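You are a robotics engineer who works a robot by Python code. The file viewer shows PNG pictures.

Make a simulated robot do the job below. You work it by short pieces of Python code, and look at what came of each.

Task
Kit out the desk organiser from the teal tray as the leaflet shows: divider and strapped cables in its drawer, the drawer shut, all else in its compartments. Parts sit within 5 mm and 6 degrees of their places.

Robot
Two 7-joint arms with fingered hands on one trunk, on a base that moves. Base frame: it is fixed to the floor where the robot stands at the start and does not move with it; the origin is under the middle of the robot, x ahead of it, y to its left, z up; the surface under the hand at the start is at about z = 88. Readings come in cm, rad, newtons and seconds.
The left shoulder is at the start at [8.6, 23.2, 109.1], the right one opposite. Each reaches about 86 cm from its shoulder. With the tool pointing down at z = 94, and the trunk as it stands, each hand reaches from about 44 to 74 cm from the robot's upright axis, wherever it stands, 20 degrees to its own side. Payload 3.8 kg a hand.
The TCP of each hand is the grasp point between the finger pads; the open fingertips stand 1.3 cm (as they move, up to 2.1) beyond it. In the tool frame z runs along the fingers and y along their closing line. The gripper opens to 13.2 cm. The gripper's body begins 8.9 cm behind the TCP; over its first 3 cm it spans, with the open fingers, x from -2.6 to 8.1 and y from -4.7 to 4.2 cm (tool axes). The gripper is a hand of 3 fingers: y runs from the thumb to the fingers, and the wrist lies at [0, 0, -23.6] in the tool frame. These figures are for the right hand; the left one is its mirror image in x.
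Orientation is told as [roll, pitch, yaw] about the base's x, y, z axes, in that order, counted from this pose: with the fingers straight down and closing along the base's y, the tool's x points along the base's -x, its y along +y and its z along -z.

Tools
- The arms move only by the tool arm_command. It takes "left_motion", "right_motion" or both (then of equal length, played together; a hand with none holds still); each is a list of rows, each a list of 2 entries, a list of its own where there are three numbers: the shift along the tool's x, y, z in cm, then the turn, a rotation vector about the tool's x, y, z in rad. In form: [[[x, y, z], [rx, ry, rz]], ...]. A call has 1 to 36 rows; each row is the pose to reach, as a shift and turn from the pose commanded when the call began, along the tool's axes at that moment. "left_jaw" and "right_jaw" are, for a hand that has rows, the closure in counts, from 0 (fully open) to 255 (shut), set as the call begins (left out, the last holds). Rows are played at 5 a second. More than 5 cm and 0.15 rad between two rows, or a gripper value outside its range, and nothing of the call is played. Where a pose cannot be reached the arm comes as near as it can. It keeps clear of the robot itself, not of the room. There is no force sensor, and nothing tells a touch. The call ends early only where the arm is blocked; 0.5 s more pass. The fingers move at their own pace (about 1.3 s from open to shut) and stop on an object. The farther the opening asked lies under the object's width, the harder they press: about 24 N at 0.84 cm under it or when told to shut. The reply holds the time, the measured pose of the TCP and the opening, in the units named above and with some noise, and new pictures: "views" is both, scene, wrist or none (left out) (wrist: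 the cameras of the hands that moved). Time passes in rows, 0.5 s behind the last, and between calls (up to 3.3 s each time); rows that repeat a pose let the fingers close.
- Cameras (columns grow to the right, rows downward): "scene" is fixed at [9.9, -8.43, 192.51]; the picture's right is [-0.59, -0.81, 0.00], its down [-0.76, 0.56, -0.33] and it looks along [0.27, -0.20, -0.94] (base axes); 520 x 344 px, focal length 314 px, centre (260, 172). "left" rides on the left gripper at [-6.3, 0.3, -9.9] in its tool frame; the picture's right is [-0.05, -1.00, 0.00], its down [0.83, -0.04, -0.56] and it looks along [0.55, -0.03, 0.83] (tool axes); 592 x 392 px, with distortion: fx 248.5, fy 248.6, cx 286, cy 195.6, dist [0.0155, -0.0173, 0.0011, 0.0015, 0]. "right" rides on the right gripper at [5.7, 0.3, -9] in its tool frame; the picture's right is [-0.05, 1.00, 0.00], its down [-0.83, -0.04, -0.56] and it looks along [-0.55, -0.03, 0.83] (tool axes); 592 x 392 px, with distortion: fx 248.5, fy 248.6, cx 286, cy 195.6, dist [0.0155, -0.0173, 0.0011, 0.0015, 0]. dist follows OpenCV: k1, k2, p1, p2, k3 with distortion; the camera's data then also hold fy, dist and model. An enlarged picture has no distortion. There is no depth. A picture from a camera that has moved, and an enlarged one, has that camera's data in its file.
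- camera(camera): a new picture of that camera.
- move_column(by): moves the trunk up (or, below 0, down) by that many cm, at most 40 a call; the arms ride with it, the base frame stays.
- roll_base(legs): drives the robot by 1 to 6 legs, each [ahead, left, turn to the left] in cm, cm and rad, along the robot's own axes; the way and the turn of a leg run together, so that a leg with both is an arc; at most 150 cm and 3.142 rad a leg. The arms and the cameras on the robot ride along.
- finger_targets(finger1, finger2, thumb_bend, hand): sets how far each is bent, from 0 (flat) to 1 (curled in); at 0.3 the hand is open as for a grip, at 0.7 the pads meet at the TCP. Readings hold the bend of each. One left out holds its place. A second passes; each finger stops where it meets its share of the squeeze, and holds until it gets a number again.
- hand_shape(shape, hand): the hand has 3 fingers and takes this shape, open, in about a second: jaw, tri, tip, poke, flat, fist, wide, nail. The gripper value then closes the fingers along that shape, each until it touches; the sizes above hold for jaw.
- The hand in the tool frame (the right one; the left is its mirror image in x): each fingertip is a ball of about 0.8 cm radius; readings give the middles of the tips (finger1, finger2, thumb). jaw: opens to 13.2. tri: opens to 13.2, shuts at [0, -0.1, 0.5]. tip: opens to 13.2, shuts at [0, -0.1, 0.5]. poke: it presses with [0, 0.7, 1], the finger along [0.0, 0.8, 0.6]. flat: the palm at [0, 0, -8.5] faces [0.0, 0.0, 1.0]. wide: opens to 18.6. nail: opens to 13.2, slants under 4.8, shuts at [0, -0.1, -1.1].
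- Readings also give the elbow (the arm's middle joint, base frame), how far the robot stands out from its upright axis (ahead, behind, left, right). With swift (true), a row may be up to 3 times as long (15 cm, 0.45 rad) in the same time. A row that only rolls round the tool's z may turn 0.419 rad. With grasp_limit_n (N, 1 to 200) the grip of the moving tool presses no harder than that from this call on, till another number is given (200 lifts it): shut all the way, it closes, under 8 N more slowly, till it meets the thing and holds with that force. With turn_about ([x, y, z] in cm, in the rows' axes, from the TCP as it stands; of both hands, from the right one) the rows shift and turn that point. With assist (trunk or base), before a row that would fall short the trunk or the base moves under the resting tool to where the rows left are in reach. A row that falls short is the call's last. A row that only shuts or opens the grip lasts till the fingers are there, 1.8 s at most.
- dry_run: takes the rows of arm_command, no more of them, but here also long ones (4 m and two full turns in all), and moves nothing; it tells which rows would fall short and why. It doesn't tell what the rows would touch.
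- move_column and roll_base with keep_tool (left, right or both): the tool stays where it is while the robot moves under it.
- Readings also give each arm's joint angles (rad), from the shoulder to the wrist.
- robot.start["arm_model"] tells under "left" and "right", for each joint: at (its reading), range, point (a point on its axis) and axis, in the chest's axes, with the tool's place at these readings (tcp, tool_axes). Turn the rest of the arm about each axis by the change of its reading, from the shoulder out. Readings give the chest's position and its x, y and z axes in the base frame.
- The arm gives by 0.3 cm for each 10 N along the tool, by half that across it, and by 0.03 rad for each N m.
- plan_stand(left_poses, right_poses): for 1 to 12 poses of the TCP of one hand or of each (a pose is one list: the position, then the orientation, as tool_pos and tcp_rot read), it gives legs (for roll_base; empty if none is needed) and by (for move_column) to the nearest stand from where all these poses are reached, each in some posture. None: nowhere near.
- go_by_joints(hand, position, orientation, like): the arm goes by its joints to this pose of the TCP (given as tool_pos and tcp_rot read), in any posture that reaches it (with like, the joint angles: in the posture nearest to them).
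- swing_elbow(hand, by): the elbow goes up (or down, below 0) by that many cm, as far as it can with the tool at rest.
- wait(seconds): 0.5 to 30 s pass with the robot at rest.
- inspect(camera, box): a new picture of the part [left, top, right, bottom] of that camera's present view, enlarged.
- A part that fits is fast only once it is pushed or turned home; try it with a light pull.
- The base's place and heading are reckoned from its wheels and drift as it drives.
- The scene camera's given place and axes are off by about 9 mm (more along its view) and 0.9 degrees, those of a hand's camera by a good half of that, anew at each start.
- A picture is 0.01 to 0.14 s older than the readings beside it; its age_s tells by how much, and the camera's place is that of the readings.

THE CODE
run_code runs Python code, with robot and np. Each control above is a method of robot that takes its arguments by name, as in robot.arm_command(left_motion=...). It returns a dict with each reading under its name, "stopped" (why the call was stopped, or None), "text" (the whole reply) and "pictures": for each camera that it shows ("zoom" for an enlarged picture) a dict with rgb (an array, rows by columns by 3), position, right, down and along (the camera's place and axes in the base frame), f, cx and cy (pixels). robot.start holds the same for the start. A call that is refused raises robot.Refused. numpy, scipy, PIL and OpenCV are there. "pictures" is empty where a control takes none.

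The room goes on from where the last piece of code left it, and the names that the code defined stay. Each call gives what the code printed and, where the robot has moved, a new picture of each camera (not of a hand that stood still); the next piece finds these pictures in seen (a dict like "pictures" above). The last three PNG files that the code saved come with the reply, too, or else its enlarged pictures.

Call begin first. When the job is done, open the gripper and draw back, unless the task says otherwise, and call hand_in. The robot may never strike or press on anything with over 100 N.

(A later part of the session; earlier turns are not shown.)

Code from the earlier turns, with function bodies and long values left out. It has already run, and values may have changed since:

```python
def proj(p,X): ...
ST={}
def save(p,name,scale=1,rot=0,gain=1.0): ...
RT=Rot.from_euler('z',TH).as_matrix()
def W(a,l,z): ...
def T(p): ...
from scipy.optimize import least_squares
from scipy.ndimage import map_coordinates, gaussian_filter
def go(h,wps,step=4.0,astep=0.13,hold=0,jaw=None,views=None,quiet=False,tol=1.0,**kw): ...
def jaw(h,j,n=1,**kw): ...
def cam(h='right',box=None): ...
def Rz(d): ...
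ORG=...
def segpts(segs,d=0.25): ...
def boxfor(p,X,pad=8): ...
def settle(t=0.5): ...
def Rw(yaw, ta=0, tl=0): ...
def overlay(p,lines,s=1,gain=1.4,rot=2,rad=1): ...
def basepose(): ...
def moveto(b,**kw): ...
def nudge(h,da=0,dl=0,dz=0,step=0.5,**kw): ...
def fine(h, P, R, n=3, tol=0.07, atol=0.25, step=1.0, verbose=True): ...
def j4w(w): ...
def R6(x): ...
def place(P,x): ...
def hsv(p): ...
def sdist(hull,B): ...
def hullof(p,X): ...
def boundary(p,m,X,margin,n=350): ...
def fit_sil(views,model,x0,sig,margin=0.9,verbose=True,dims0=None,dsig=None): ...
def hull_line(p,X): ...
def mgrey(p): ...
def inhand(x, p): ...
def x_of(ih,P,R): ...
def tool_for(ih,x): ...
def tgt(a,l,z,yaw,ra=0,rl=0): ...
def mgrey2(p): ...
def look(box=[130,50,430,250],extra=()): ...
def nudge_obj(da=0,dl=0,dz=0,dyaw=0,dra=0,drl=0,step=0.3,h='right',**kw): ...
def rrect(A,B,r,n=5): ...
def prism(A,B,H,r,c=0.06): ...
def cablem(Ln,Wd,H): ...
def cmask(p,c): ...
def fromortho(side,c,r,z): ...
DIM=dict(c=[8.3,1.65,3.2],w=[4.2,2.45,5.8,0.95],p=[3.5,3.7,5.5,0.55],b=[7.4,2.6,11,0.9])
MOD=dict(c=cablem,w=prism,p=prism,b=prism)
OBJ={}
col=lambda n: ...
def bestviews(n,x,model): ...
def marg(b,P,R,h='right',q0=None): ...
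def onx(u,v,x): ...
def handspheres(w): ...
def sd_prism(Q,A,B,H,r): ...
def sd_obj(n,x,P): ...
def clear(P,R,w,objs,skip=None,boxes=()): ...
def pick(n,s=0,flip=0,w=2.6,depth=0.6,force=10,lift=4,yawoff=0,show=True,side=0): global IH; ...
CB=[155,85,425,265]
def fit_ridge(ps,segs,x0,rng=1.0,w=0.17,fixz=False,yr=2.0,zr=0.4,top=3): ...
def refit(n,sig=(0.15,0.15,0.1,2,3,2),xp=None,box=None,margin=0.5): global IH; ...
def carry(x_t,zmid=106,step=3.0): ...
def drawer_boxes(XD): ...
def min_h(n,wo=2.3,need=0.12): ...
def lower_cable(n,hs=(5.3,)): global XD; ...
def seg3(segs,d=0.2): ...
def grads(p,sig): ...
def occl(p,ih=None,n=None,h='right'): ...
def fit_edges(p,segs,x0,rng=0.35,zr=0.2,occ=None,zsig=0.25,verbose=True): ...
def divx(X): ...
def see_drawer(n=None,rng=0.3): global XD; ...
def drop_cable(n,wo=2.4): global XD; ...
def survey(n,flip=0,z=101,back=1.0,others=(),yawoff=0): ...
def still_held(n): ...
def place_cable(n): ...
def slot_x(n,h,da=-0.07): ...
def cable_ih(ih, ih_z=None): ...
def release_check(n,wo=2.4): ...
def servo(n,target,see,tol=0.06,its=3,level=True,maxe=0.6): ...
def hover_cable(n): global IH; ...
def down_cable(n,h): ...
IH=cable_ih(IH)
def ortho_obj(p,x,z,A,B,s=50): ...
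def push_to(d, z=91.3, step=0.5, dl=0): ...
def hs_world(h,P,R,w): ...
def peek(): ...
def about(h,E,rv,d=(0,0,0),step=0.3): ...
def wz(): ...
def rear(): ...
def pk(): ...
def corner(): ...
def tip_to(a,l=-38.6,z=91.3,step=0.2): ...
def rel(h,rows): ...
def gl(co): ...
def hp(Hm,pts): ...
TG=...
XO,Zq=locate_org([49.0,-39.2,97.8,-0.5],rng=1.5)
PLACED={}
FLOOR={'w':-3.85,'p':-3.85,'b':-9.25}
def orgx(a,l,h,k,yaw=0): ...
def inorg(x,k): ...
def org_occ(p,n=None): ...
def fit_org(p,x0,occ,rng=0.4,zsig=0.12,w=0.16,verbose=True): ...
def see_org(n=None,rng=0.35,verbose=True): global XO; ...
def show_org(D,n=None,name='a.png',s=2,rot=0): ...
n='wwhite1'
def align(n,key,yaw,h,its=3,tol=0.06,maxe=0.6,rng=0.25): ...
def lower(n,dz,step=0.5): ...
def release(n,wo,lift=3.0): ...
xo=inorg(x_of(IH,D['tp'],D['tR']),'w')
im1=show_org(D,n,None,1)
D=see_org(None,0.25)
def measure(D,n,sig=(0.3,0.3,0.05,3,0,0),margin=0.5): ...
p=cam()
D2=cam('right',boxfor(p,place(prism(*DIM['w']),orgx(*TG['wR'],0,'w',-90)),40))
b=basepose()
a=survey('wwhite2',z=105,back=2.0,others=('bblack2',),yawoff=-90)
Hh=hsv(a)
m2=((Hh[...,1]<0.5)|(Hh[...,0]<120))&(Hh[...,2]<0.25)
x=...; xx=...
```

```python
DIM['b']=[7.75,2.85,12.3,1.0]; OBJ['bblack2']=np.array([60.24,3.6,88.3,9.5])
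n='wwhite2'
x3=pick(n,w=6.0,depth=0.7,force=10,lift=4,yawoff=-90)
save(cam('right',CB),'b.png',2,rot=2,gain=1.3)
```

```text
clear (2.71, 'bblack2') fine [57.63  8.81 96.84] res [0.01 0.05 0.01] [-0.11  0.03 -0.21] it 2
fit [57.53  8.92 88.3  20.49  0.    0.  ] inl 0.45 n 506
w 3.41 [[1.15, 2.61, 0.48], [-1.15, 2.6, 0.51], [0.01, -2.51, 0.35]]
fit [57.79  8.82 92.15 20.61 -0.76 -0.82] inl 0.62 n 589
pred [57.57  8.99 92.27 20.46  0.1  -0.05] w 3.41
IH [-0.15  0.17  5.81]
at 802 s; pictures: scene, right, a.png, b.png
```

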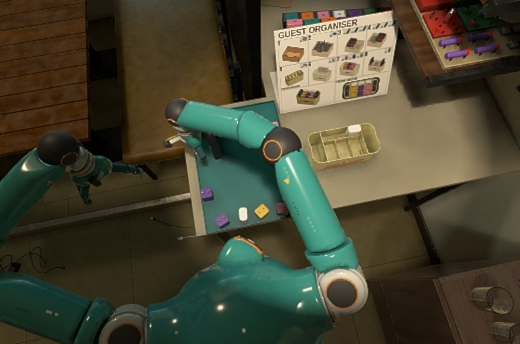

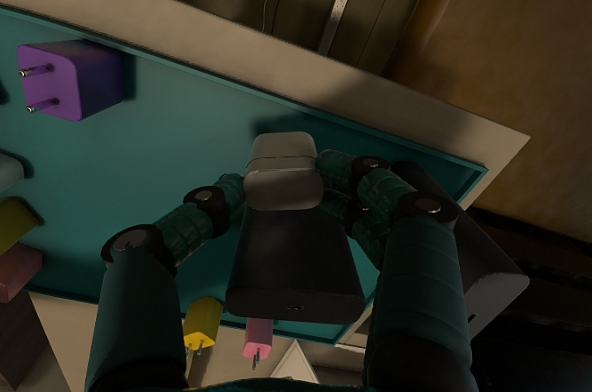

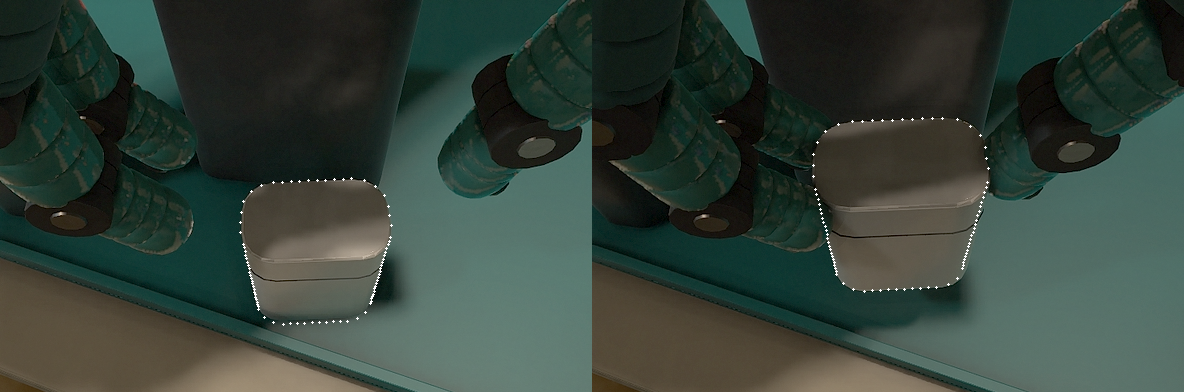

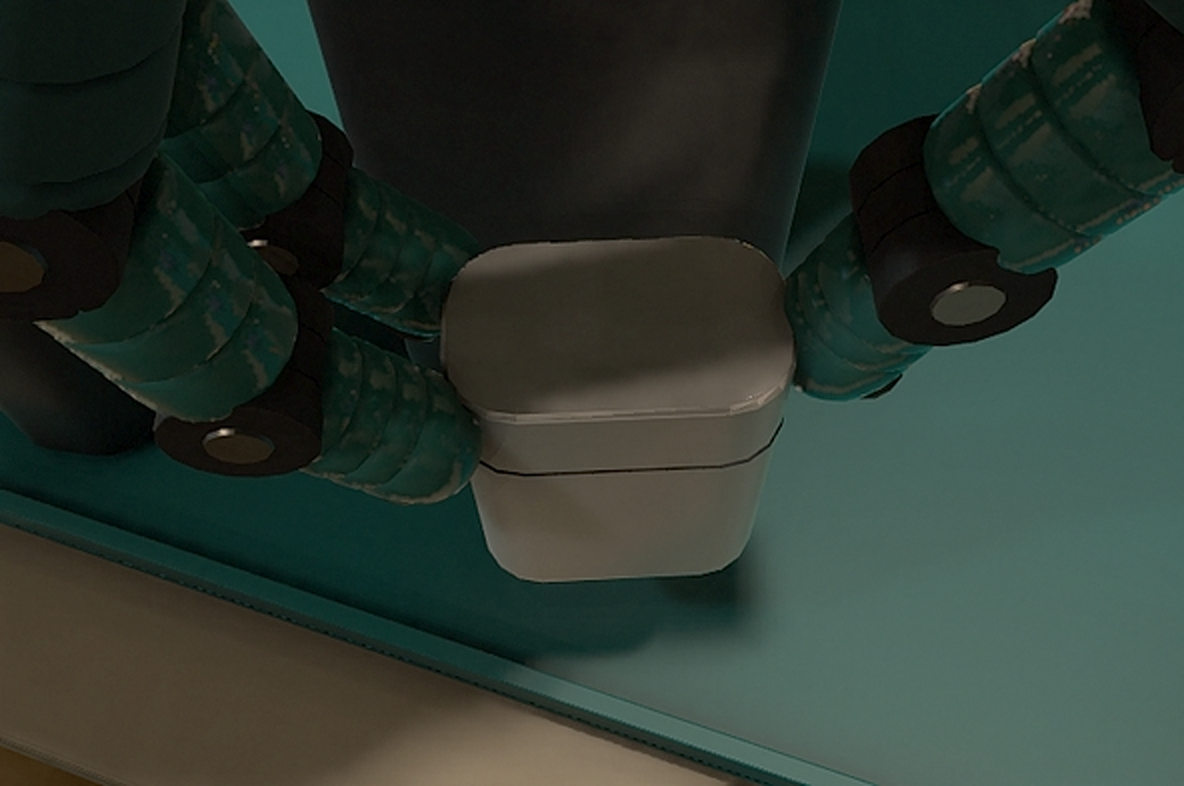

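```python
def contour(d,x,p,parts='tbs',m=14):
    A,B,H,r_=d[:4]; P2=rrect(A,B,r_,6); P2=np.vstack([P2,P2[:1]]); pts=[];tn=[]
    for q0,q1 in zip(P2[:-1],P2[1:]):
        L_=np.linalg.norm(q1-q0)
        if L_<1e-6: continue
        k=max(1,int(round(L_/0.15)))
        for t in (np.arange(k)+.5)/k: pts.append(q0+(q1-q0)*t); tn.append((q1-q0)/L_)
    pts=np.array(pts); tn=np.array(tn); nr=np.c_[tn[:,1],-tn[:,0]]
    cl=(T(p['position'])-np.array(x[:3]))@R6(x); face=((cl[:2]-pts)*nr).sum(1)>0
    P=[];Tn=[]
    if 't' in parts: P.append(np.c_[pts-nr*0.02,np.full(len(pts),H-0.02)]); Tn.append(np.c_[tn,np.zeros(len(tn))])
    if 'b' in parts and face.any(): P.append(np.c_[pts[face]-nr[face]*0.02,np.full(face.sum(),0.02)]); Tn.append(np.c_[tn[face],np.zeros(face.sum())])
    if 's' in parts:
        for i in np.nonzero(face!=np.roll(face,1))[0]:
            zs=np.arange(0.2,H-0.1,0.3); P.append(np.c_[np.tile((pts[i]+pts[i-1])/2,(len(zs),1)),zs]); Tn.append(np.tile([0,0,1.],(len(zs),1)))
    return np.vstack(P),np.vstack(Tn)
def fit_obj(ps,k,x0,sig,parts='tbs',occs=None,dsig=(0,0,0,0),rngs=(0.25,0.15,0.08,0.06),zmin=-1,verbose=True):
    ps=ps if isinstance(ps,list) else [ps]; occs=occs or [None]*len(ps)
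    x0=np.array(x0,float); x0=np.r_[x0,np.zeros(6-len(x0)),DIM[k]]; sg=np.r_[sig,dsig].astype(float); fr=sg>0; d=np.zeros(fr.sum())
    def X(d): x=x0.copy(); x[fr]+=d*sg[fr]; return x
    pcs=[p['f']/((W(*x0[:2],x0[2]+DIM[k][2]*0.8)-p['position'])@p['along']) for p in ps]; Gs=[grads(p,max(0.8,0.025*pc)) for p,pc in zip(ps,pcs)]
    for rg in rngs:
        x=X(d); M_=[]
        for p,G,pc,oc in zip(ps,Gs,pcs,occs):
            P,Tn=contour(x[6:],x[:6],p,parts); uv=proj(p,place(P,x[:6])); t=proj(p,place(P+Tn*0.05,x[:6]))-uv; t/=np.linalg.norm(t,axis=1)[:,None]+1e-9; nn=np.c_[-t[:,1],t[:,0]]
            H,Wd=p['rgb'].shape[:2]; ok=(uv[:,0]>6)&(uv[:,0]<Wd-6)&(uv[:,1]>6)&(uv[:,1]<H-6)&(P[:,2]>zmin)
            if oc is not None: iu=np.clip(uv.astype(int),0,[Wd-1,H-1]); ok&=oc[iu[:,1],iu[:,0]]==0
            P,uv,nn=P[ok],uv[ok],nn[ok]; ss=np.linspace(-rg*pc,rg*pc,41); q=uv[:,None]+nn[:,None]*ss[None,:,None]
            a_,b_,c_=[map_coordinates(g,[q[...,1],q[...,0]],order=1,mode='nearest') for g in G]; nx,ny=nn[:,:1],nn[:,1:]
            en=np.sqrt(np.maximum(a_*nx*nx+2*b_*nx*ny+c_*ny*ny,0))-0.7*np.sqrt(np.maximum(a_*ny*ny-2*b_*nx*ny+c_*nx*nx,0))
            j=np.argmax(en*np.exp(-0.5*(ss/(rg*pc))**2),1); e=en[np.arange(len(j)),j]; good=(e>0.015)&(j>0)&(j<40)
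            M_.append((p,P[good]/[x[6],x[7],x[8]],q[np.arange(len(j)),j][good],nn[good],np.sqrt(np.tanh(e[good]/0.06)),pc))
        def raw(d):
            x=X(d); return np.concatenate([((proj(p,place(P*x[6:9],x[:6]))-q)*nn).sum(1)/pc for p,P,q,nn,w,pc in M_])
        wt=np.concatenate([m_[4] for m_ in M_])
        def res(d): e=raw(d)/max(0.025,rg*0.3); return np.r_[np.sign(e)*np.sqrt(np.log1p(e*e))*wt*0.6,d]
        d=least_squares(res,d,max_nfev=25).x
    x=X(d); e=raw(d)
    if verbose: print('obj',x if np.any(dsig) else x[:6],'inl %.2f n %d'%((np.abs(e)<0.035).mean(),len(e)))
    return x if np.any(dsig) else x[:6]
def oline(p,k,x,parts='tbs',d=None): return place(contour(d if d is not None else DIM[k],x[:6],p,parts)[0],x[:6])
def refit2(n,sig=(0.15,0.15,0.03,2,2,2),parts='tbs',upd_=True,box=None,zmin=-1):
    global IH
    c=cam('right',box or CB); xp=x_of(IH,c['tp'],c['tR']); x=fit_obj(c,n[0],xp,sig,parts,zmin=zmin,verbose=False); print('in hand',x-xp,'w',ST['right_gripper_width'])
    if upd_: IH=inhand(x,c)
    return c,x
OBJ.pop(n)
nudge('right',0,0.5,11,step=1.5,quiet=True); settle()
c=cam('right',CB); xp=x_of(IH,c['tp'],c['tR']); xp[2]+=0.12
x=fit_obj(c,'w',xp,(0.2,0.2,0.02,2,2,2),dsig=(0.15,0.15,0.1,0)); print(xp)
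save(overlay(c,[(oline(c,'w',x,d=x[6:]),(0,255,255))],2,1.6,2),'a.png')
```

```text
obj [ 57.84   9.31 103.3   20.7   -1.46  -0.74   4.28   2.56   5.72   0.95] inl 0.94 n 145
[ 57.88   9.31 103.3   20.68  -0.85  -0.79]
at 805 s; pictures: scene, right, a.png
```

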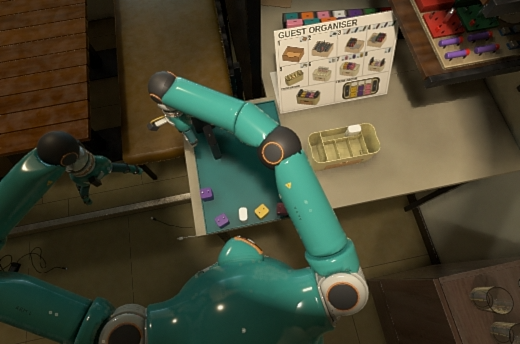

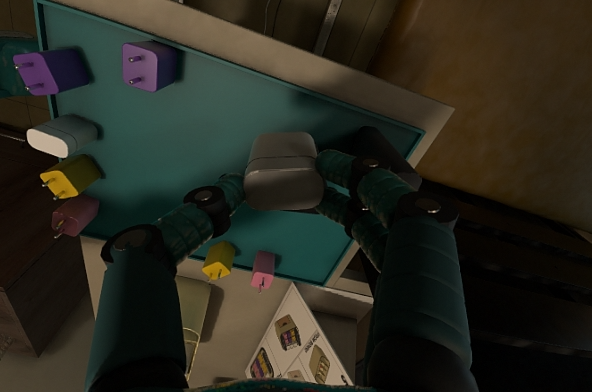

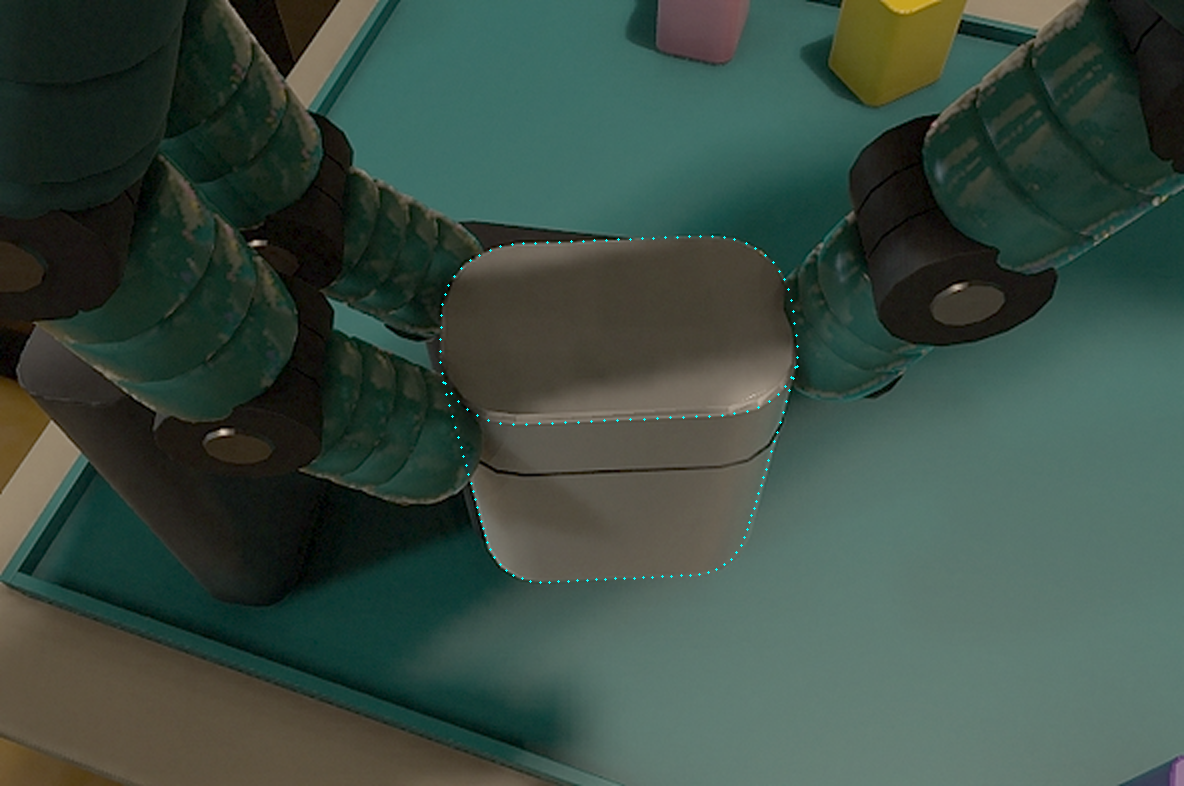

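```python
DIM['w']=[4.22,2.52,5.8,0.98]
for k_ in OBJ: OBJ[k_][2]=88.48
c,x=refit2(n,sig=(0.2,0.2,0.25,2,2,2)); print(IH[0])
TG['wL']=(3.70,4.45); TG['wM']=(3.70,0.03); PLACED['wwhite1']=(3.72,-4.40,-91)
carry(orgx(*TG['wL'],5.0,'w',90),zmid=109)
settle(); D=see_org(n,0.6); c,x=refit2(n,sig=(0.1,0.1,0.1,1.5,1.5,1.5)); print(IH[0])
D=align(n,'wL',90,4.4)
show_org(D,n,rot=2)
```

```text
in hand [-0.04  0.07  0.22 -0.1  -1.01 -0.34] w 3.42
[-0.07  0.16  5.59]
org [ 49.25 -39.13  97.73  -1.22] 0.49 n 164 (along a: 114)
in hand [-0.01 -0.1  -0.05 -0.38 -0.82  0.66] w 3.42
[-0.06  0.05  5.64]
h 4.4 it 2 at [ 3.73  4.48  4.39 89.94 -0.09  0.33] XO [ 49.28 -39.21  97.78  -1.29]
at 812 s; pictures: scene, right, a.png
```

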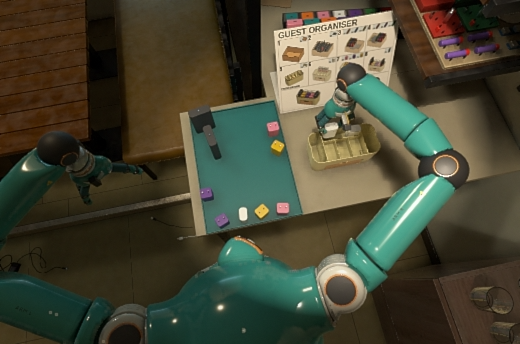

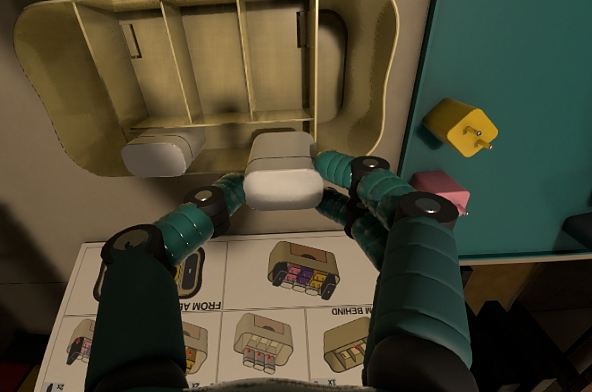

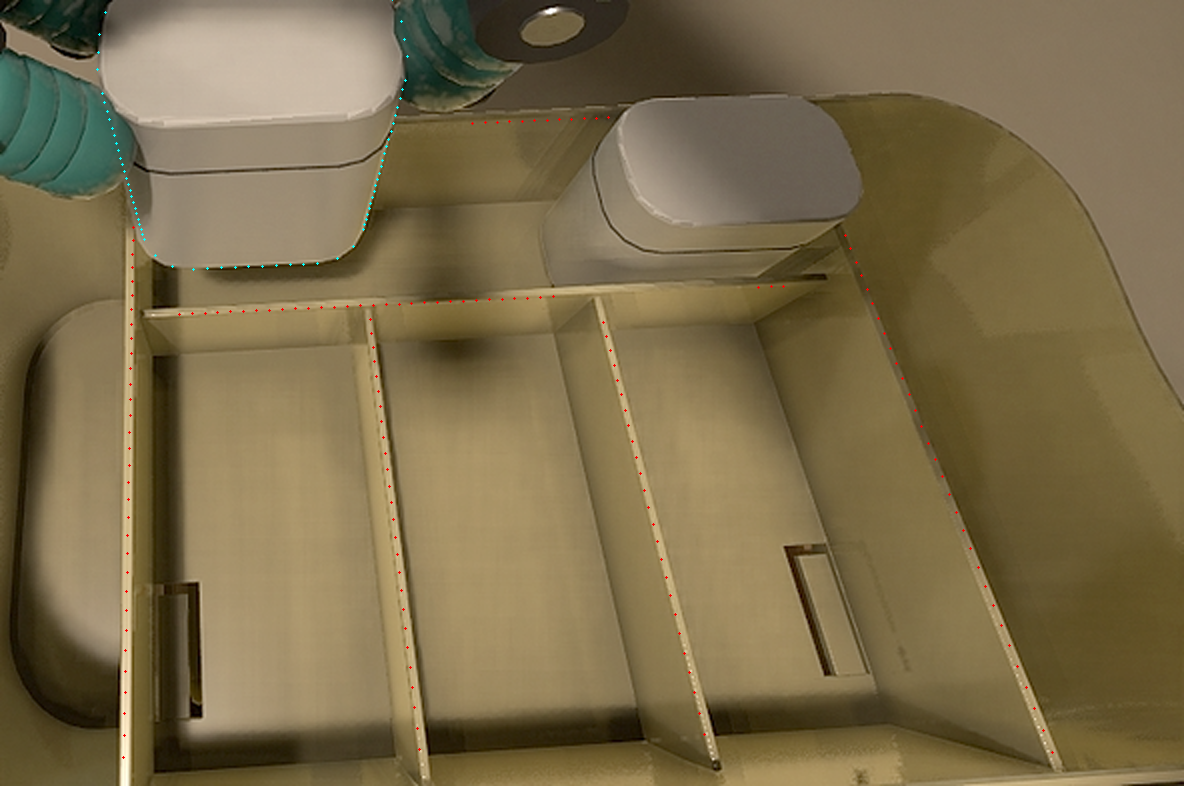

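```python
def org_segs(g):
    fr,bk,cw,mw,dv,dz=g
    return [((fr,-6.5,0),(fr,6.5,0)),((bk,-6.5,0),(bk,6.5,0)),((-5.1,cw,0),(5.1,cw,0)),((-5.1,-cw,0),(5.1,-cw,0)),((mw,-6,dz),(mw,6,dz)),((-4.8,dv,dz),(1.9,dv,dz)),((-4.8,-dv,dz),(1.9,-dv,dz))]
GEO=np.array([-5.43,5.43,6.79,2.17,2.265,-1.23]); HW=0.08
def org_pts(g):
    P=[];N=[]
    for (a_,b_),(a0,b0) in zip(org_segs(g),org_segs([-5.43,5.43,6.79,2.17,2.265,-1.23])):
        a_,b_=np.array(a_,float),np.array(b_,float); m_=int(np.linalg.norm(np.subtract(b0,a0))/0.22); t=(b_-a_)/np.linalg.norm(b_-a_)
        P.append(a_+(b_-a_)*np.linspace(0,1,m_)[:,None]); N.append(np.tile([-t[1],t[0],0],(m_,1)))
    return np.vstack(P),np.vstack(N)
def org_match(p,G,x,g,occ,rg):
    P,N=org_pts(g); X=place(P,x); uv=proj(p,X); H,Wd=p['rgb'].shape[:2]
    ok=(uv[:,0]>8)&(uv[:,0]<Wd-8)&(uv[:,1]>8)&(uv[:,1]<H-8)&(((X-p['position'])@p['along'])>2)
    if occ is not None: iu=np.clip(uv.astype(int),0,[Wd-1,H-1]); ok&=occ[iu[:,1],iu[:,0]]==0
    idx=np.nonzero(ok)[0]; P,N,uv=P[ok],N[ok],uv[ok]; Tn=np.c_[N[:,1],-N[:,0],N[:,2]]
    t=proj(p,place(P+Tn*0.1,x))-uv; t/=np.linalg.norm(t,axis=1)[:,None]; nn=np.c_[-t[:,1],t[:,0]]; dn=proj(p,place(P+N*0.1,x))-uv; pc=(dn*nn).sum(1)/0.1
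    ss=np.linspace(-rg,rg,41); nx,ny=nn[:,:1],nn[:,1:]
    def E(o):
        q=uv[:,None]+nn[:,None]*((ss[None]+o)*pc[:,None])[...,None]; a_,b_,c_=[map_coordinates(g_,[q[...,1],q[...,0]],order=1,mode='nearest') for g_ in G]
        return np.maximum(np.sqrt(np.maximum(a_*nx*nx+2*b_*nx*ny+c_*ny*ny,0))-0.7*np.sqrt(np.maximum(a_*ny*ny-2*b_*nx*ny+c_*nx*nx,0)),0)
    en=np.sqrt(E(-HW)*E(HW)); j=np.argmax(en*np.exp(-0.5*(ss/rg)**2),1); e=en[np.arange(len(j)),j]; good=(e>0.01)&(j>0)&(j<40)
    q=uv+nn*(ss[j]*pc)[:,None]
    return idx[good],q[good],nn[good],np.abs(pc[good]),np.sqrt(np.tanh(e[good]/0.05))
def fit_org2(views,sig=(0.3,0.3,0.12,0.7),gsig=None,rngs=(0.3,0.18,0.1,0.06),verbose=True):
    # views: list of (picture, occlusion, start pose); each view has its own pose
    nv=len(views); sig=np.array(sig); d=np.zeros(4*nv+(6 if gsig is not None else 0))
    def un(d): return [np.array(v[2][:4])+d[4*i:4*i+4]*sig for i,v in enumerate(views)],(GEO+d[4*nv:]*gsig if gsig is not None else GEO)
    Gs=[grads(v[0],max(0.7,0.02*v[0]['f']/np.linalg.norm(W(*v[2][:3])-v[0]['position']))) for v in views]
    for rg in rngs:
        xs,g=un(d); M_=[org_match(v[0],G,x,g,v[1],rg) for v,G,x in zip(views,Gs,xs)]; wt=np.concatenate([m_[4] for m_ in M_])
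        def raw(d):
            xs,g=un(d); P=org_pts(g)[0]; return np.concatenate([((proj(v[0],place(P[m_[0]],x))-m_[1])*m_[2]).sum(1)/m_[3] for v,x,m_ in zip(views,xs,M_)])
        def res(d): e=raw(d)/max(0.02,rg*0.3); return np.r_[np.sign(e)*np.sqrt(np.log1p(e*e))*wt*0.6,d]
        d=least_squares(res,d,max_nfev=25).x
    xs,g=un(d); e=raw(d)
    for v,m_ in zip(views,M_): v[0]['vis']=org_pts(g)[0][m_[0]]
    if verbose: print('org2',xs,g if gsig is not None else '','inl %.2f n %d'%((np.abs(e)<0.03).mean(),len(e)))
    return xs,g
oc=org_occ(D,n)
xs,g=fit_org2([(D,oc,[49.33,-39.15,97.85,-0.8])])
xs,g=fit_org2([(D,oc,[49.33,-39.15,97.85,-0.8]),(Zq,None,[49.24,-38.95,97.86,-0.6]),(D2,None,[49.17,-39.08,97.95,-0.79])],gsig=np.array([.1,.1,.01,.1,.03,.1]))
save(overlay(D,[(place(org_pts(g)[0],xs[0]),(255,0,0))],2,1.4,2),'a.png'); save(overlay(Zq,[(place(org_pts(g)[0],xs[1]),(255,0,0))],2,1.4,2),'b.png')
```

```text
org2 [array([ 49.39, -39.19,  97.77,  -0.6 ])]  inl 0.87 n 179
org2 [array([ 49.34, -39.17,  97.76,  -0.75]), array([ 49.28, -38.97,  97.84,  -0.68]), array([ 49.15, -39.1 ,  97.79,  -0.88])] [-5.52  5.53  6.78  2.17  2.26 -1.06] inl 0.98 n 628
at 812 s; pictures: a.png, b.png
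```

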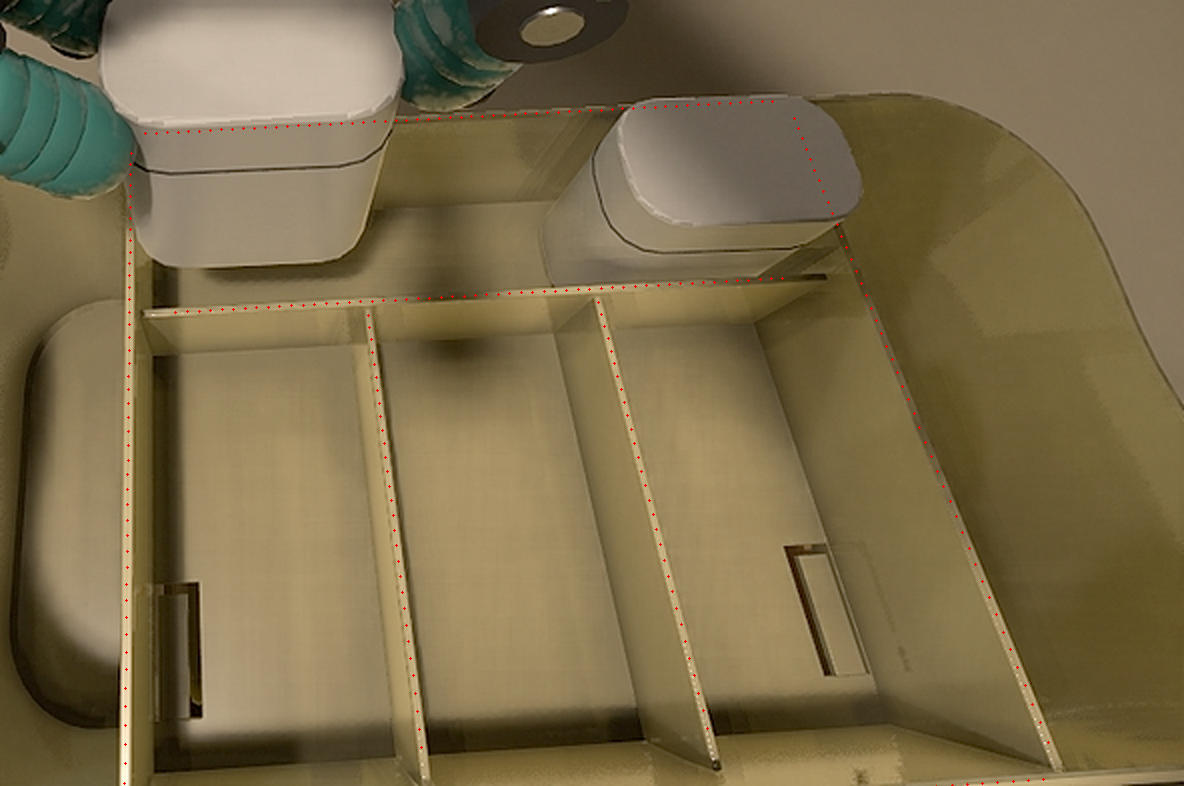

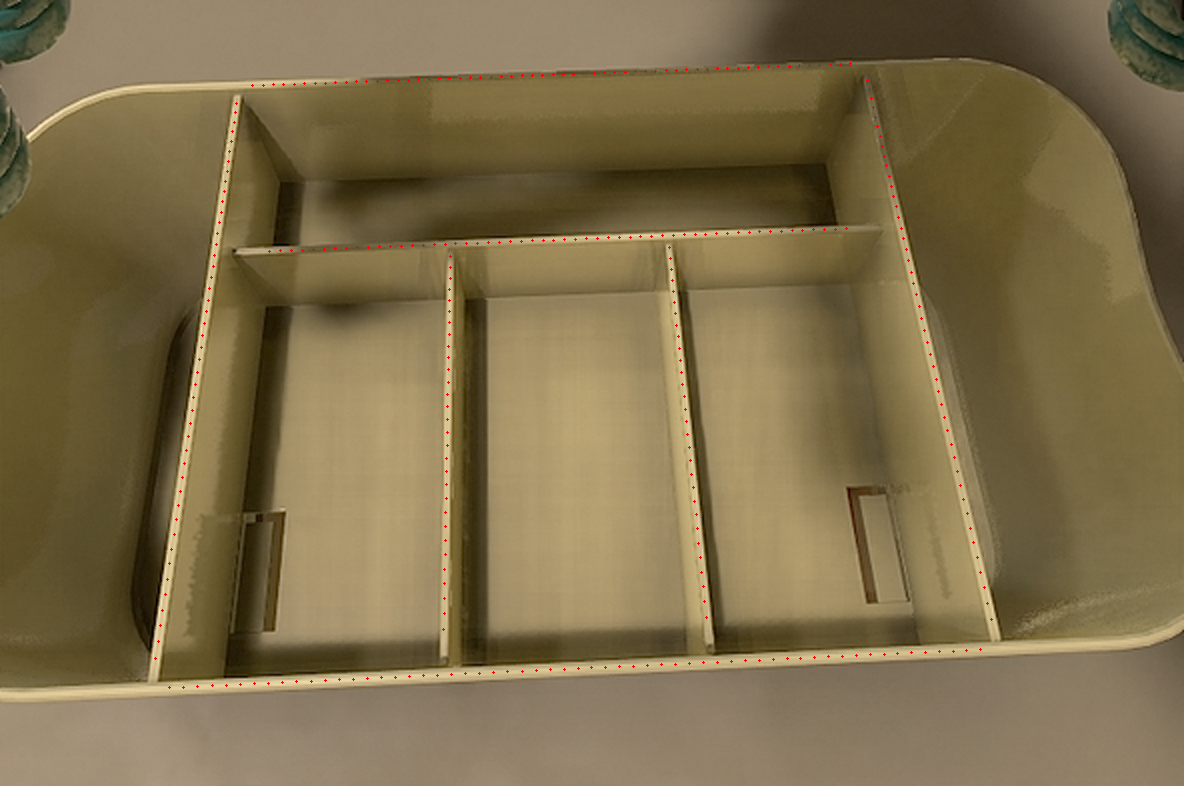

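```python
RIMZ=0.0
def org_segs(g):
    fr,bk,cw,mw,dv,dz=g
    return [((fr,-6.5,RIMZ),(fr,6.5,RIMZ)),((bk,-6.5,RIMZ),(bk,6.5,RIMZ)),((-5.1,cw,0),(5.1,cw,0)),((-5.1,-cw,0),(5.1,-cw,0)),((mw,-6,dz),(mw,6,dz)),((-4.8,dv,dz),(1.9,dv,dz)),((-4.8,-dv,dz),(1.9,-dv,dz))]
GEO=g.copy()
for RIMZ in (0,0.1,0.2,0.3):
    xs_,g_=fit_org2([(D,oc,xs[0]),(Zq,None,xs[1]),(D2,None,xs[2])],gsig=np.array([.1,.1,.01,.1,.03,.1]),rngs=(0.12,0.06,0.04))
RIMZ=0.1
xs,GEO=fit_org2([(D,oc,xs[0]),(Zq,None,xs[1]),(D2,None,xs[2])],gsig=np.array([.1,.1,.01,.1,.03,.1]),rngs=(0.12,0.06,0.04))
def retie(p,xv,xref):
    # the picture's camera moved so that the organiser as seen in it lies at xref
    q=dict(p); Rr=RT@Rz(xref[3]-xv[3])@RT.T
    q['position']=W(*xref[:3])+Rr@(np.array(p['position'])-W(*xv[:3]))
    for k in('right','down','along'): q[k]=Rr@np.array(p[k])
    return q
XO=xs[0].copy()
x=fit_obj([D,retie(D2,xs[2],XO)],'w',orgx(3.72,-4.4,-0.1,'w',-91),(0.3,0.3,0.3,3,0,0),parts='t'); print(inorg(x,'w'))
```

```text
org2 [array([ 49.34, -39.17,  97.76,  -0.75]), array([ 49.28, -38.97,  97.84,  -0.68]), array([ 49.15, -39.11,  97.77,  -0.88])] [-5.52  5.53  6.78  2.16  2.26 -1.05] inl 1.00 n 629
org2 [array([ 49.33, -39.17,  97.76,  -0.78]), array([ 49.26, -38.97,  97.84,  -0.66]), array([ 49.16, -39.11,  97.79,  -0.87])] [-5.5   5.51  6.78  2.17  2.26 -1.02] inl 1.00 n 627
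org2 [array([ 49.32, -39.17,  97.76,  -0.78]), array([ 49.24, -38.97,  97.83,  -0.64]), array([ 49.18, -39.1 ,  97.8 ,  -0.87])] [-5.49  5.49  6.79  2.17  2.25 -1.  ] inl 0.99 n 626
org2 [array([ 49.31, -39.17,  97.75,  -0.77]), array([ 49.23, -38.97,  97.83,  -0.61]), array([ 49.18, -39.1 ,  97.81,  -0.86])] [-5.48  5.47  6.79  2.18  2.25 -0.98] inl 0.99 n 626
org2 [array([ 49.33, -39.17,  97.76,  -0.78]), array([ 49.26, -38.97,  97.84,  -0.66]), array([ 49.16, -39.11,  97.79,  -0.87])] [-5.5   5.51  6.78  2.17  2.26 -1.02] inl 1.00 n 627
obj [ 52.97 -43.61  93.59 -91.69   0.     0.  ] inl 0.93 n 154
[  3.7   -4.39  -0.32 -90.92   0.     0.  ]
at 812 s; pictures: none, as the robot has not moved
```

```python
FLOOR['w']=FLOOR['p']=-4.17; PLACED['wwhite1']=(3.70,-4.39,-91)
def see_org(n=None,rng=0.3,verbose=True):
    global XO
    p=cam(); X=place(org_pts(GEO)[0],XO); uv=proj(p,X); ok=(uv[:,0]>0)&(uv[:,0]<592)&(uv[:,1]>0)&(uv[:,1]<392)
    D=cam('right',boxfor(p,X[ok],14)); rg=(0.3,0.18,0.1,0.06) if rng<=0.35 else (rng,0.3,0.18,0.1,0.06)
    XO=fit_org2([(D,org_occ(D,n),XO)],rngs=rg,verbose=verbose)[0][0]; return D
TG['wL']=(3.70,4.42)
D=align(n,'wL',90,4.6)
D=lower(n,1.2); refit2(n,upd_=False)
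D=align(n,'wL',90,3.4,its=2)
D=lower(n,1.5); refit2(n,upd_=False)
D=lower(n,1.1); refit2(n,upd_=False)
show_org(D,n,rot=2)
```

```text
h 4.6 it 0 at [ 3.72  4.41  4.74 89.43 -0.09  0.33] XO [ 49.33 -39.18  97.75  -0.78]
lowered to [ 3.68  4.5   3.58 89.42 -0.01  0.37] org moved [0.02 0.16 0.03 0.01]
in hand [-0.   -0.   -0.01 -0.09 -0.03  0.06] w 3.42
h 3.4 it 1 at [ 3.72  4.37  3.46 89.93 -0.19 -0.21] XO [ 49.38 -39.12  97.69  -0.76]
lowered to [ 3.81  4.35  1.86 89.88 -0.16 -0.11] org moved [-0.12 -0.03 -0.02  0.02]
in hand [ 0.09 -0.03 -0.01 -0.61 -0.24 -0.91] w 3.42
lowered to [ 3.7   4.36  0.84 89.87 -0.12 -0.04] org moved [0.11 0.04 0.02 0.03]
in hand [-0.1   0.07  0.02 -0.28  0.78  0.76] w 3.42
at 819 s; pictures: scene, right, a.png
```

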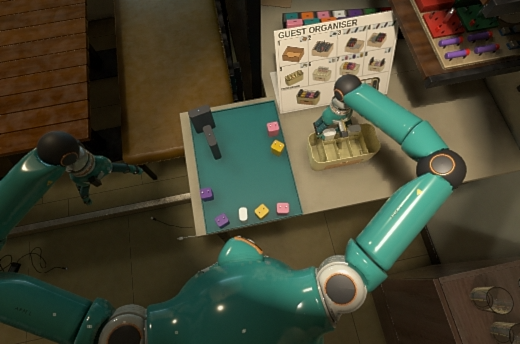

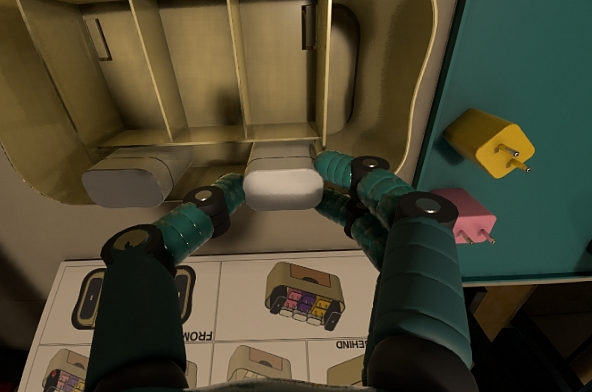

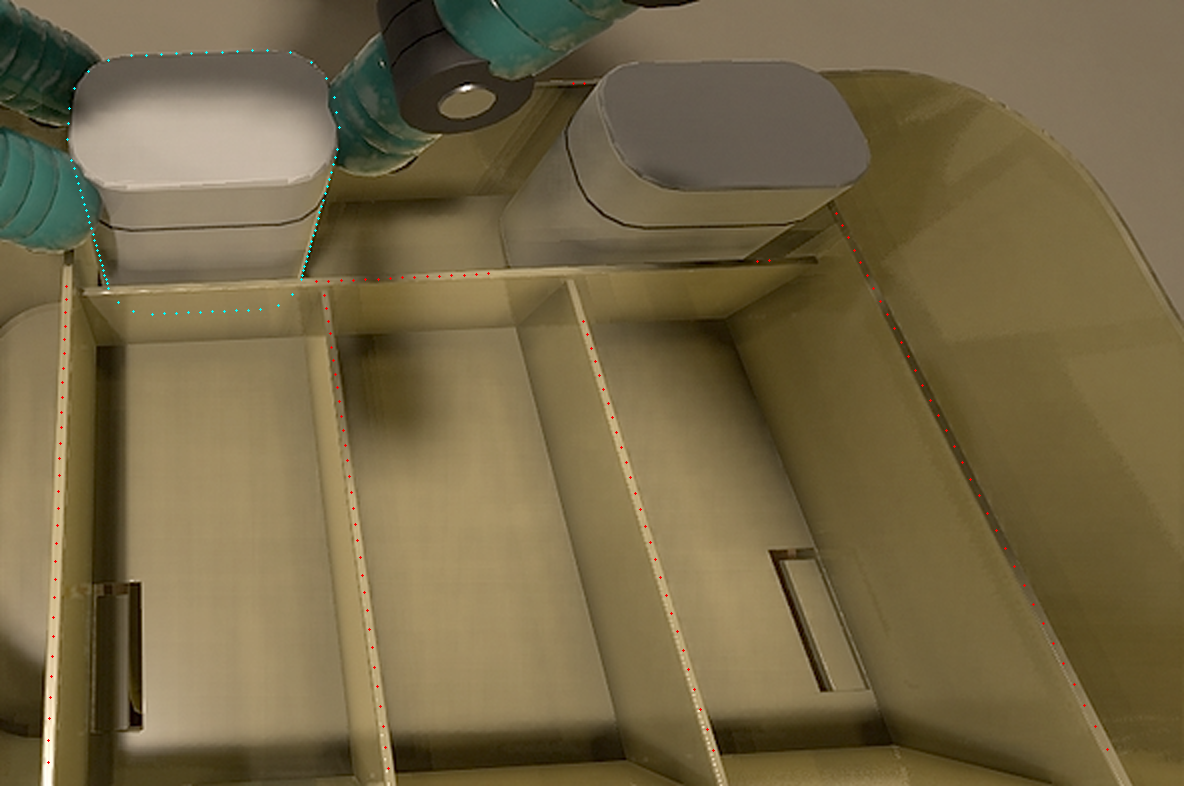

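```python
nudge_obj(0,0.08,0); D=lower(n,0.62,0.25)
release(n,4.8)
PLACED[n]=(*TG['wL'],90)
nudge('right',1,-3,1.5,step=2,quiet=True,jaw=j4w(11)); settle()
def check(names,D=None,sig=(0.25,0.25,0.06,3,0,0),s=2,rot=2):
    if D is None: D=see_org(None,0.3,False)
    L_=[(place(D['vis'],XO),(255,0,0))]; oc=occl(D)
    for m_ in names:
        k=m_[0]; v=PLACED[m_]; x=fit_obj(D,k,orgx(v[0],v[1],0,k,v[2]),sig,parts='t',occs=[oc],verbose=False,rngs=(0.3,0.18,0.1,0.06)); r_=inorg(x,k); print(m_,'stands at',r_[:4]); L_.append((oline(D,k,x,'t'),(0,255,255))); PLACED[m_]=(r_[0],r_[1],r_[3])
    save(overlay(D,L_,s,1.4,rot),'a.png'); return D
D=check(['wwhite1','wwhite2'])
b=basepose()
for bb in (b,(0,3,0),(-3,2,0),(-5,0,0)):
    out=[]
    for nn,offs in (('wwhite3',(0,180,-90,90)),('ppurple2',(0,180)),('pyellow2',(0,180)),('ppink2',(0,180))):
        x=OBJ[nn]; P=place([[0,0,5.2]],x)[0]; out.append((nn,[round(marg(bb,P,Rw((x[3]+o+180)%360-180))[0],2) for o in offs]))
    print(bb,out,'org',[round(marg(bb,place([[3.7,-4,h_]],XO)[0],Rw(y))[0],2) for y in(-90,0,90) for h_ in(1,10)])
```

```text
lowered to [ 3.72  4.41  0.27 89.98 -0.13 -0.17] org moved [ 0.02 -0.    0.08 -0.03]
wwhite1 stands at [  3.68  -4.4    0.01 -91.42]
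wwhite2 stands at [ 3.79  4.36  0.07 91.89]
[5.13 3.23 0.59] [('wwhite3', [np.float64(0.21), np.float64(0.21), np.float64(0.21), np.float64(0.21)]), ('ppurple2', [np.float64(0.37), -1]), ('pyellow2', [np.float64(0.08), np.float64(0.08)]), ('ppink2', [-1, -1])] org [np.float64(0.48), np.float64(0.28), np.float64(0.47), np.float64(0.28), np.float64(0.16), np.float64(0.14)]
(0, 3, 0) [('wwhite3', [np.float64(0.38), np.float64(0.12), np.float64(0.38), np.float64(0.38)]), ('ppurple2', [np.float64(0.54), np.float64(0.02)]), ('pyellow2', [np.float64(0.26), np.float64(0.26)]), ('ppink2', [np.float64(0.17), -1])] org [np.float64(0.42), np.float64(0.25), np.float64(0.42), np.float64(0.25), np.float64(0.07), np.float64(0.03)]
(-3, 2, 0) [('wwhite3', [np.float64(0.5), np.float64(0.03), np.float64(0.51), np.float64(0.51)]), ('ppurple2', [np.float64(0.58), np.float64(0.12)]), ('pyellow2', [np.float64(0.38), np.float64(0.38)]), ('ppink2', [np.float64(0.29), -1])] org [np.float64(0.4), np.float64(0.24), np.float64(0.4), np.float64(0.23), np.float64(0.02), -1]
(-5, 0, 0) [('wwhite3', [np.float64(0.58), -1, np.float64(0.58), np.float64(0.58)]), ('ppurple2', [np.float64(0.57), np.float64(0.18)]), ('pyellow2', [np.float64(0.49), np.float64(0.46)]), ('ppink2', [np.float64(0.38), -1])] org [np.float64(0.38), np.float64(0.23), np.float64(0.38), np.float64(0.23), np.float64(0.02), -1]
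at 825 s; pictures: scene, right, a.png
```

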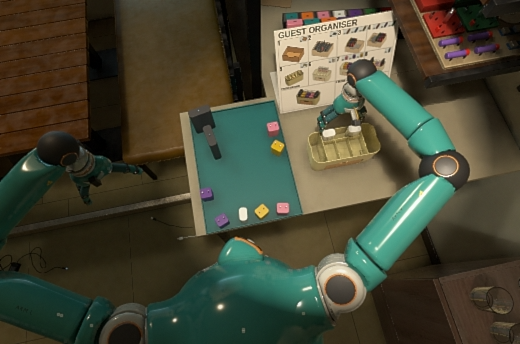

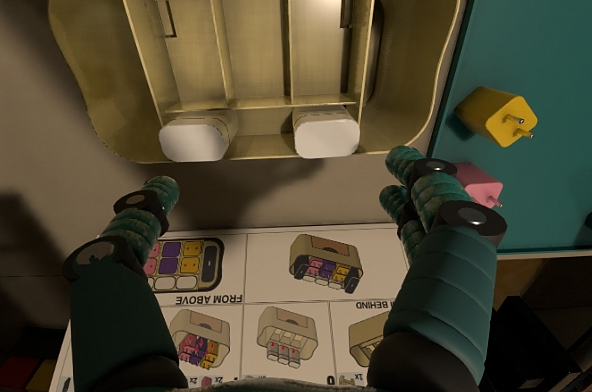

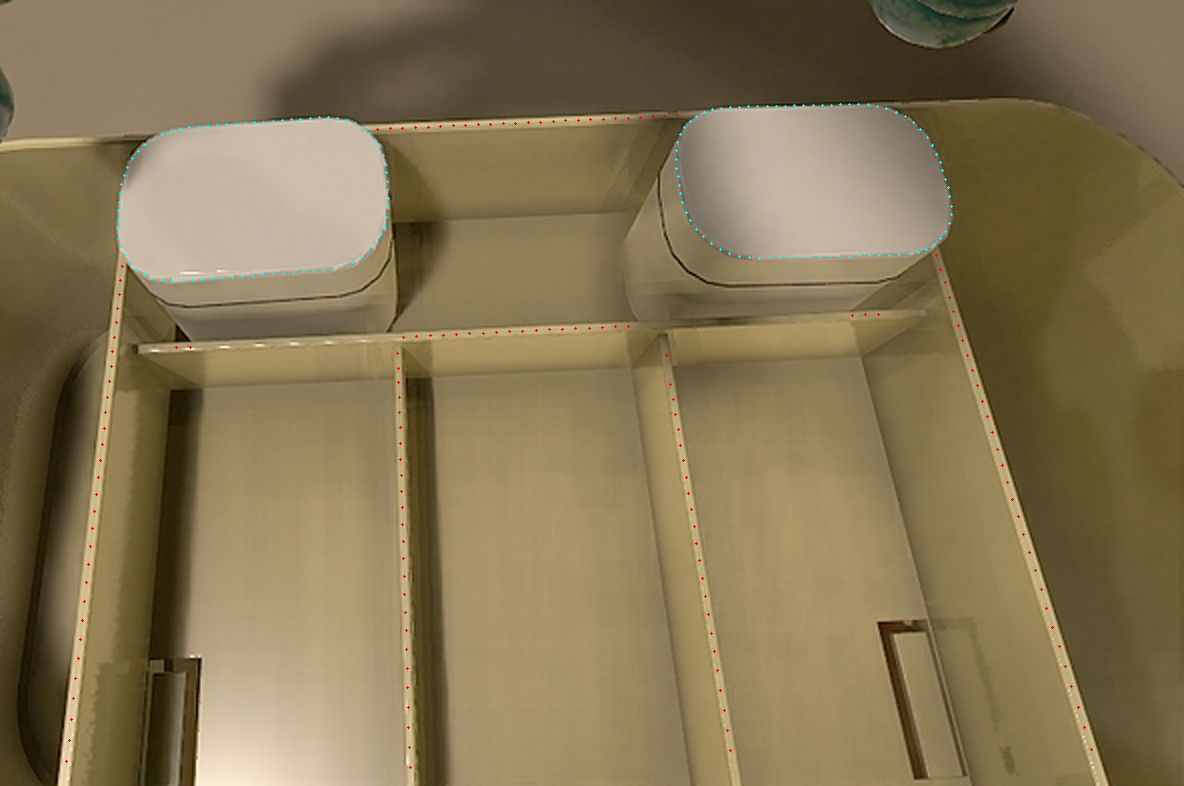

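```python
go('right',[(W(54,-30,109),Rw(0),3.0)],quiet=True)
moveto((-3,2,0))
DIM['p']=[3.3,3.75,4.9,0.55]
a=survey('wwhite3',z=103,back=0.0,others=('pyellow2','ppurple2'))
for m_ in ('wwhite3','pyellow2','ppurple2'):
    x=fit_obj(a,m_[0],OBJ[m_],(0.3,0.3,0.0,4,0,0),occs=[occl(a)],dsig=(0.1,0.1,0.15,0.1))
save(cam(),'a.png',2,rot=2,gain=1.3)
```

```text
base [-2.92  1.86  0.13] None
fit [33.63 -1.64 88.48 -6.75  0.    0.  ] inl 0.68 n 342
fit [33.56 -7.76 88.48 30.56  0.    0.  ] inl 0.58 n 315
fit [33.4   5.62 88.48 20.58  0.    0.  ] inl 0.70 n 293
obj [33.7  -1.65 88.48 -7.67  0.    0.    4.28  2.56  5.52  0.98] inl 0.97 n 136
obj [33.55 -7.7  88.48 29.65  0.    0.    3.3   3.85  4.87  0.55] inl 0.99 n 159
obj [33.45  5.6  88.48 20.92  0.    0.    3.33  3.83  4.8   0.55] inl 0.96 n 159
at 833 s; pictures: scene, right, left, s.png, a.png
```

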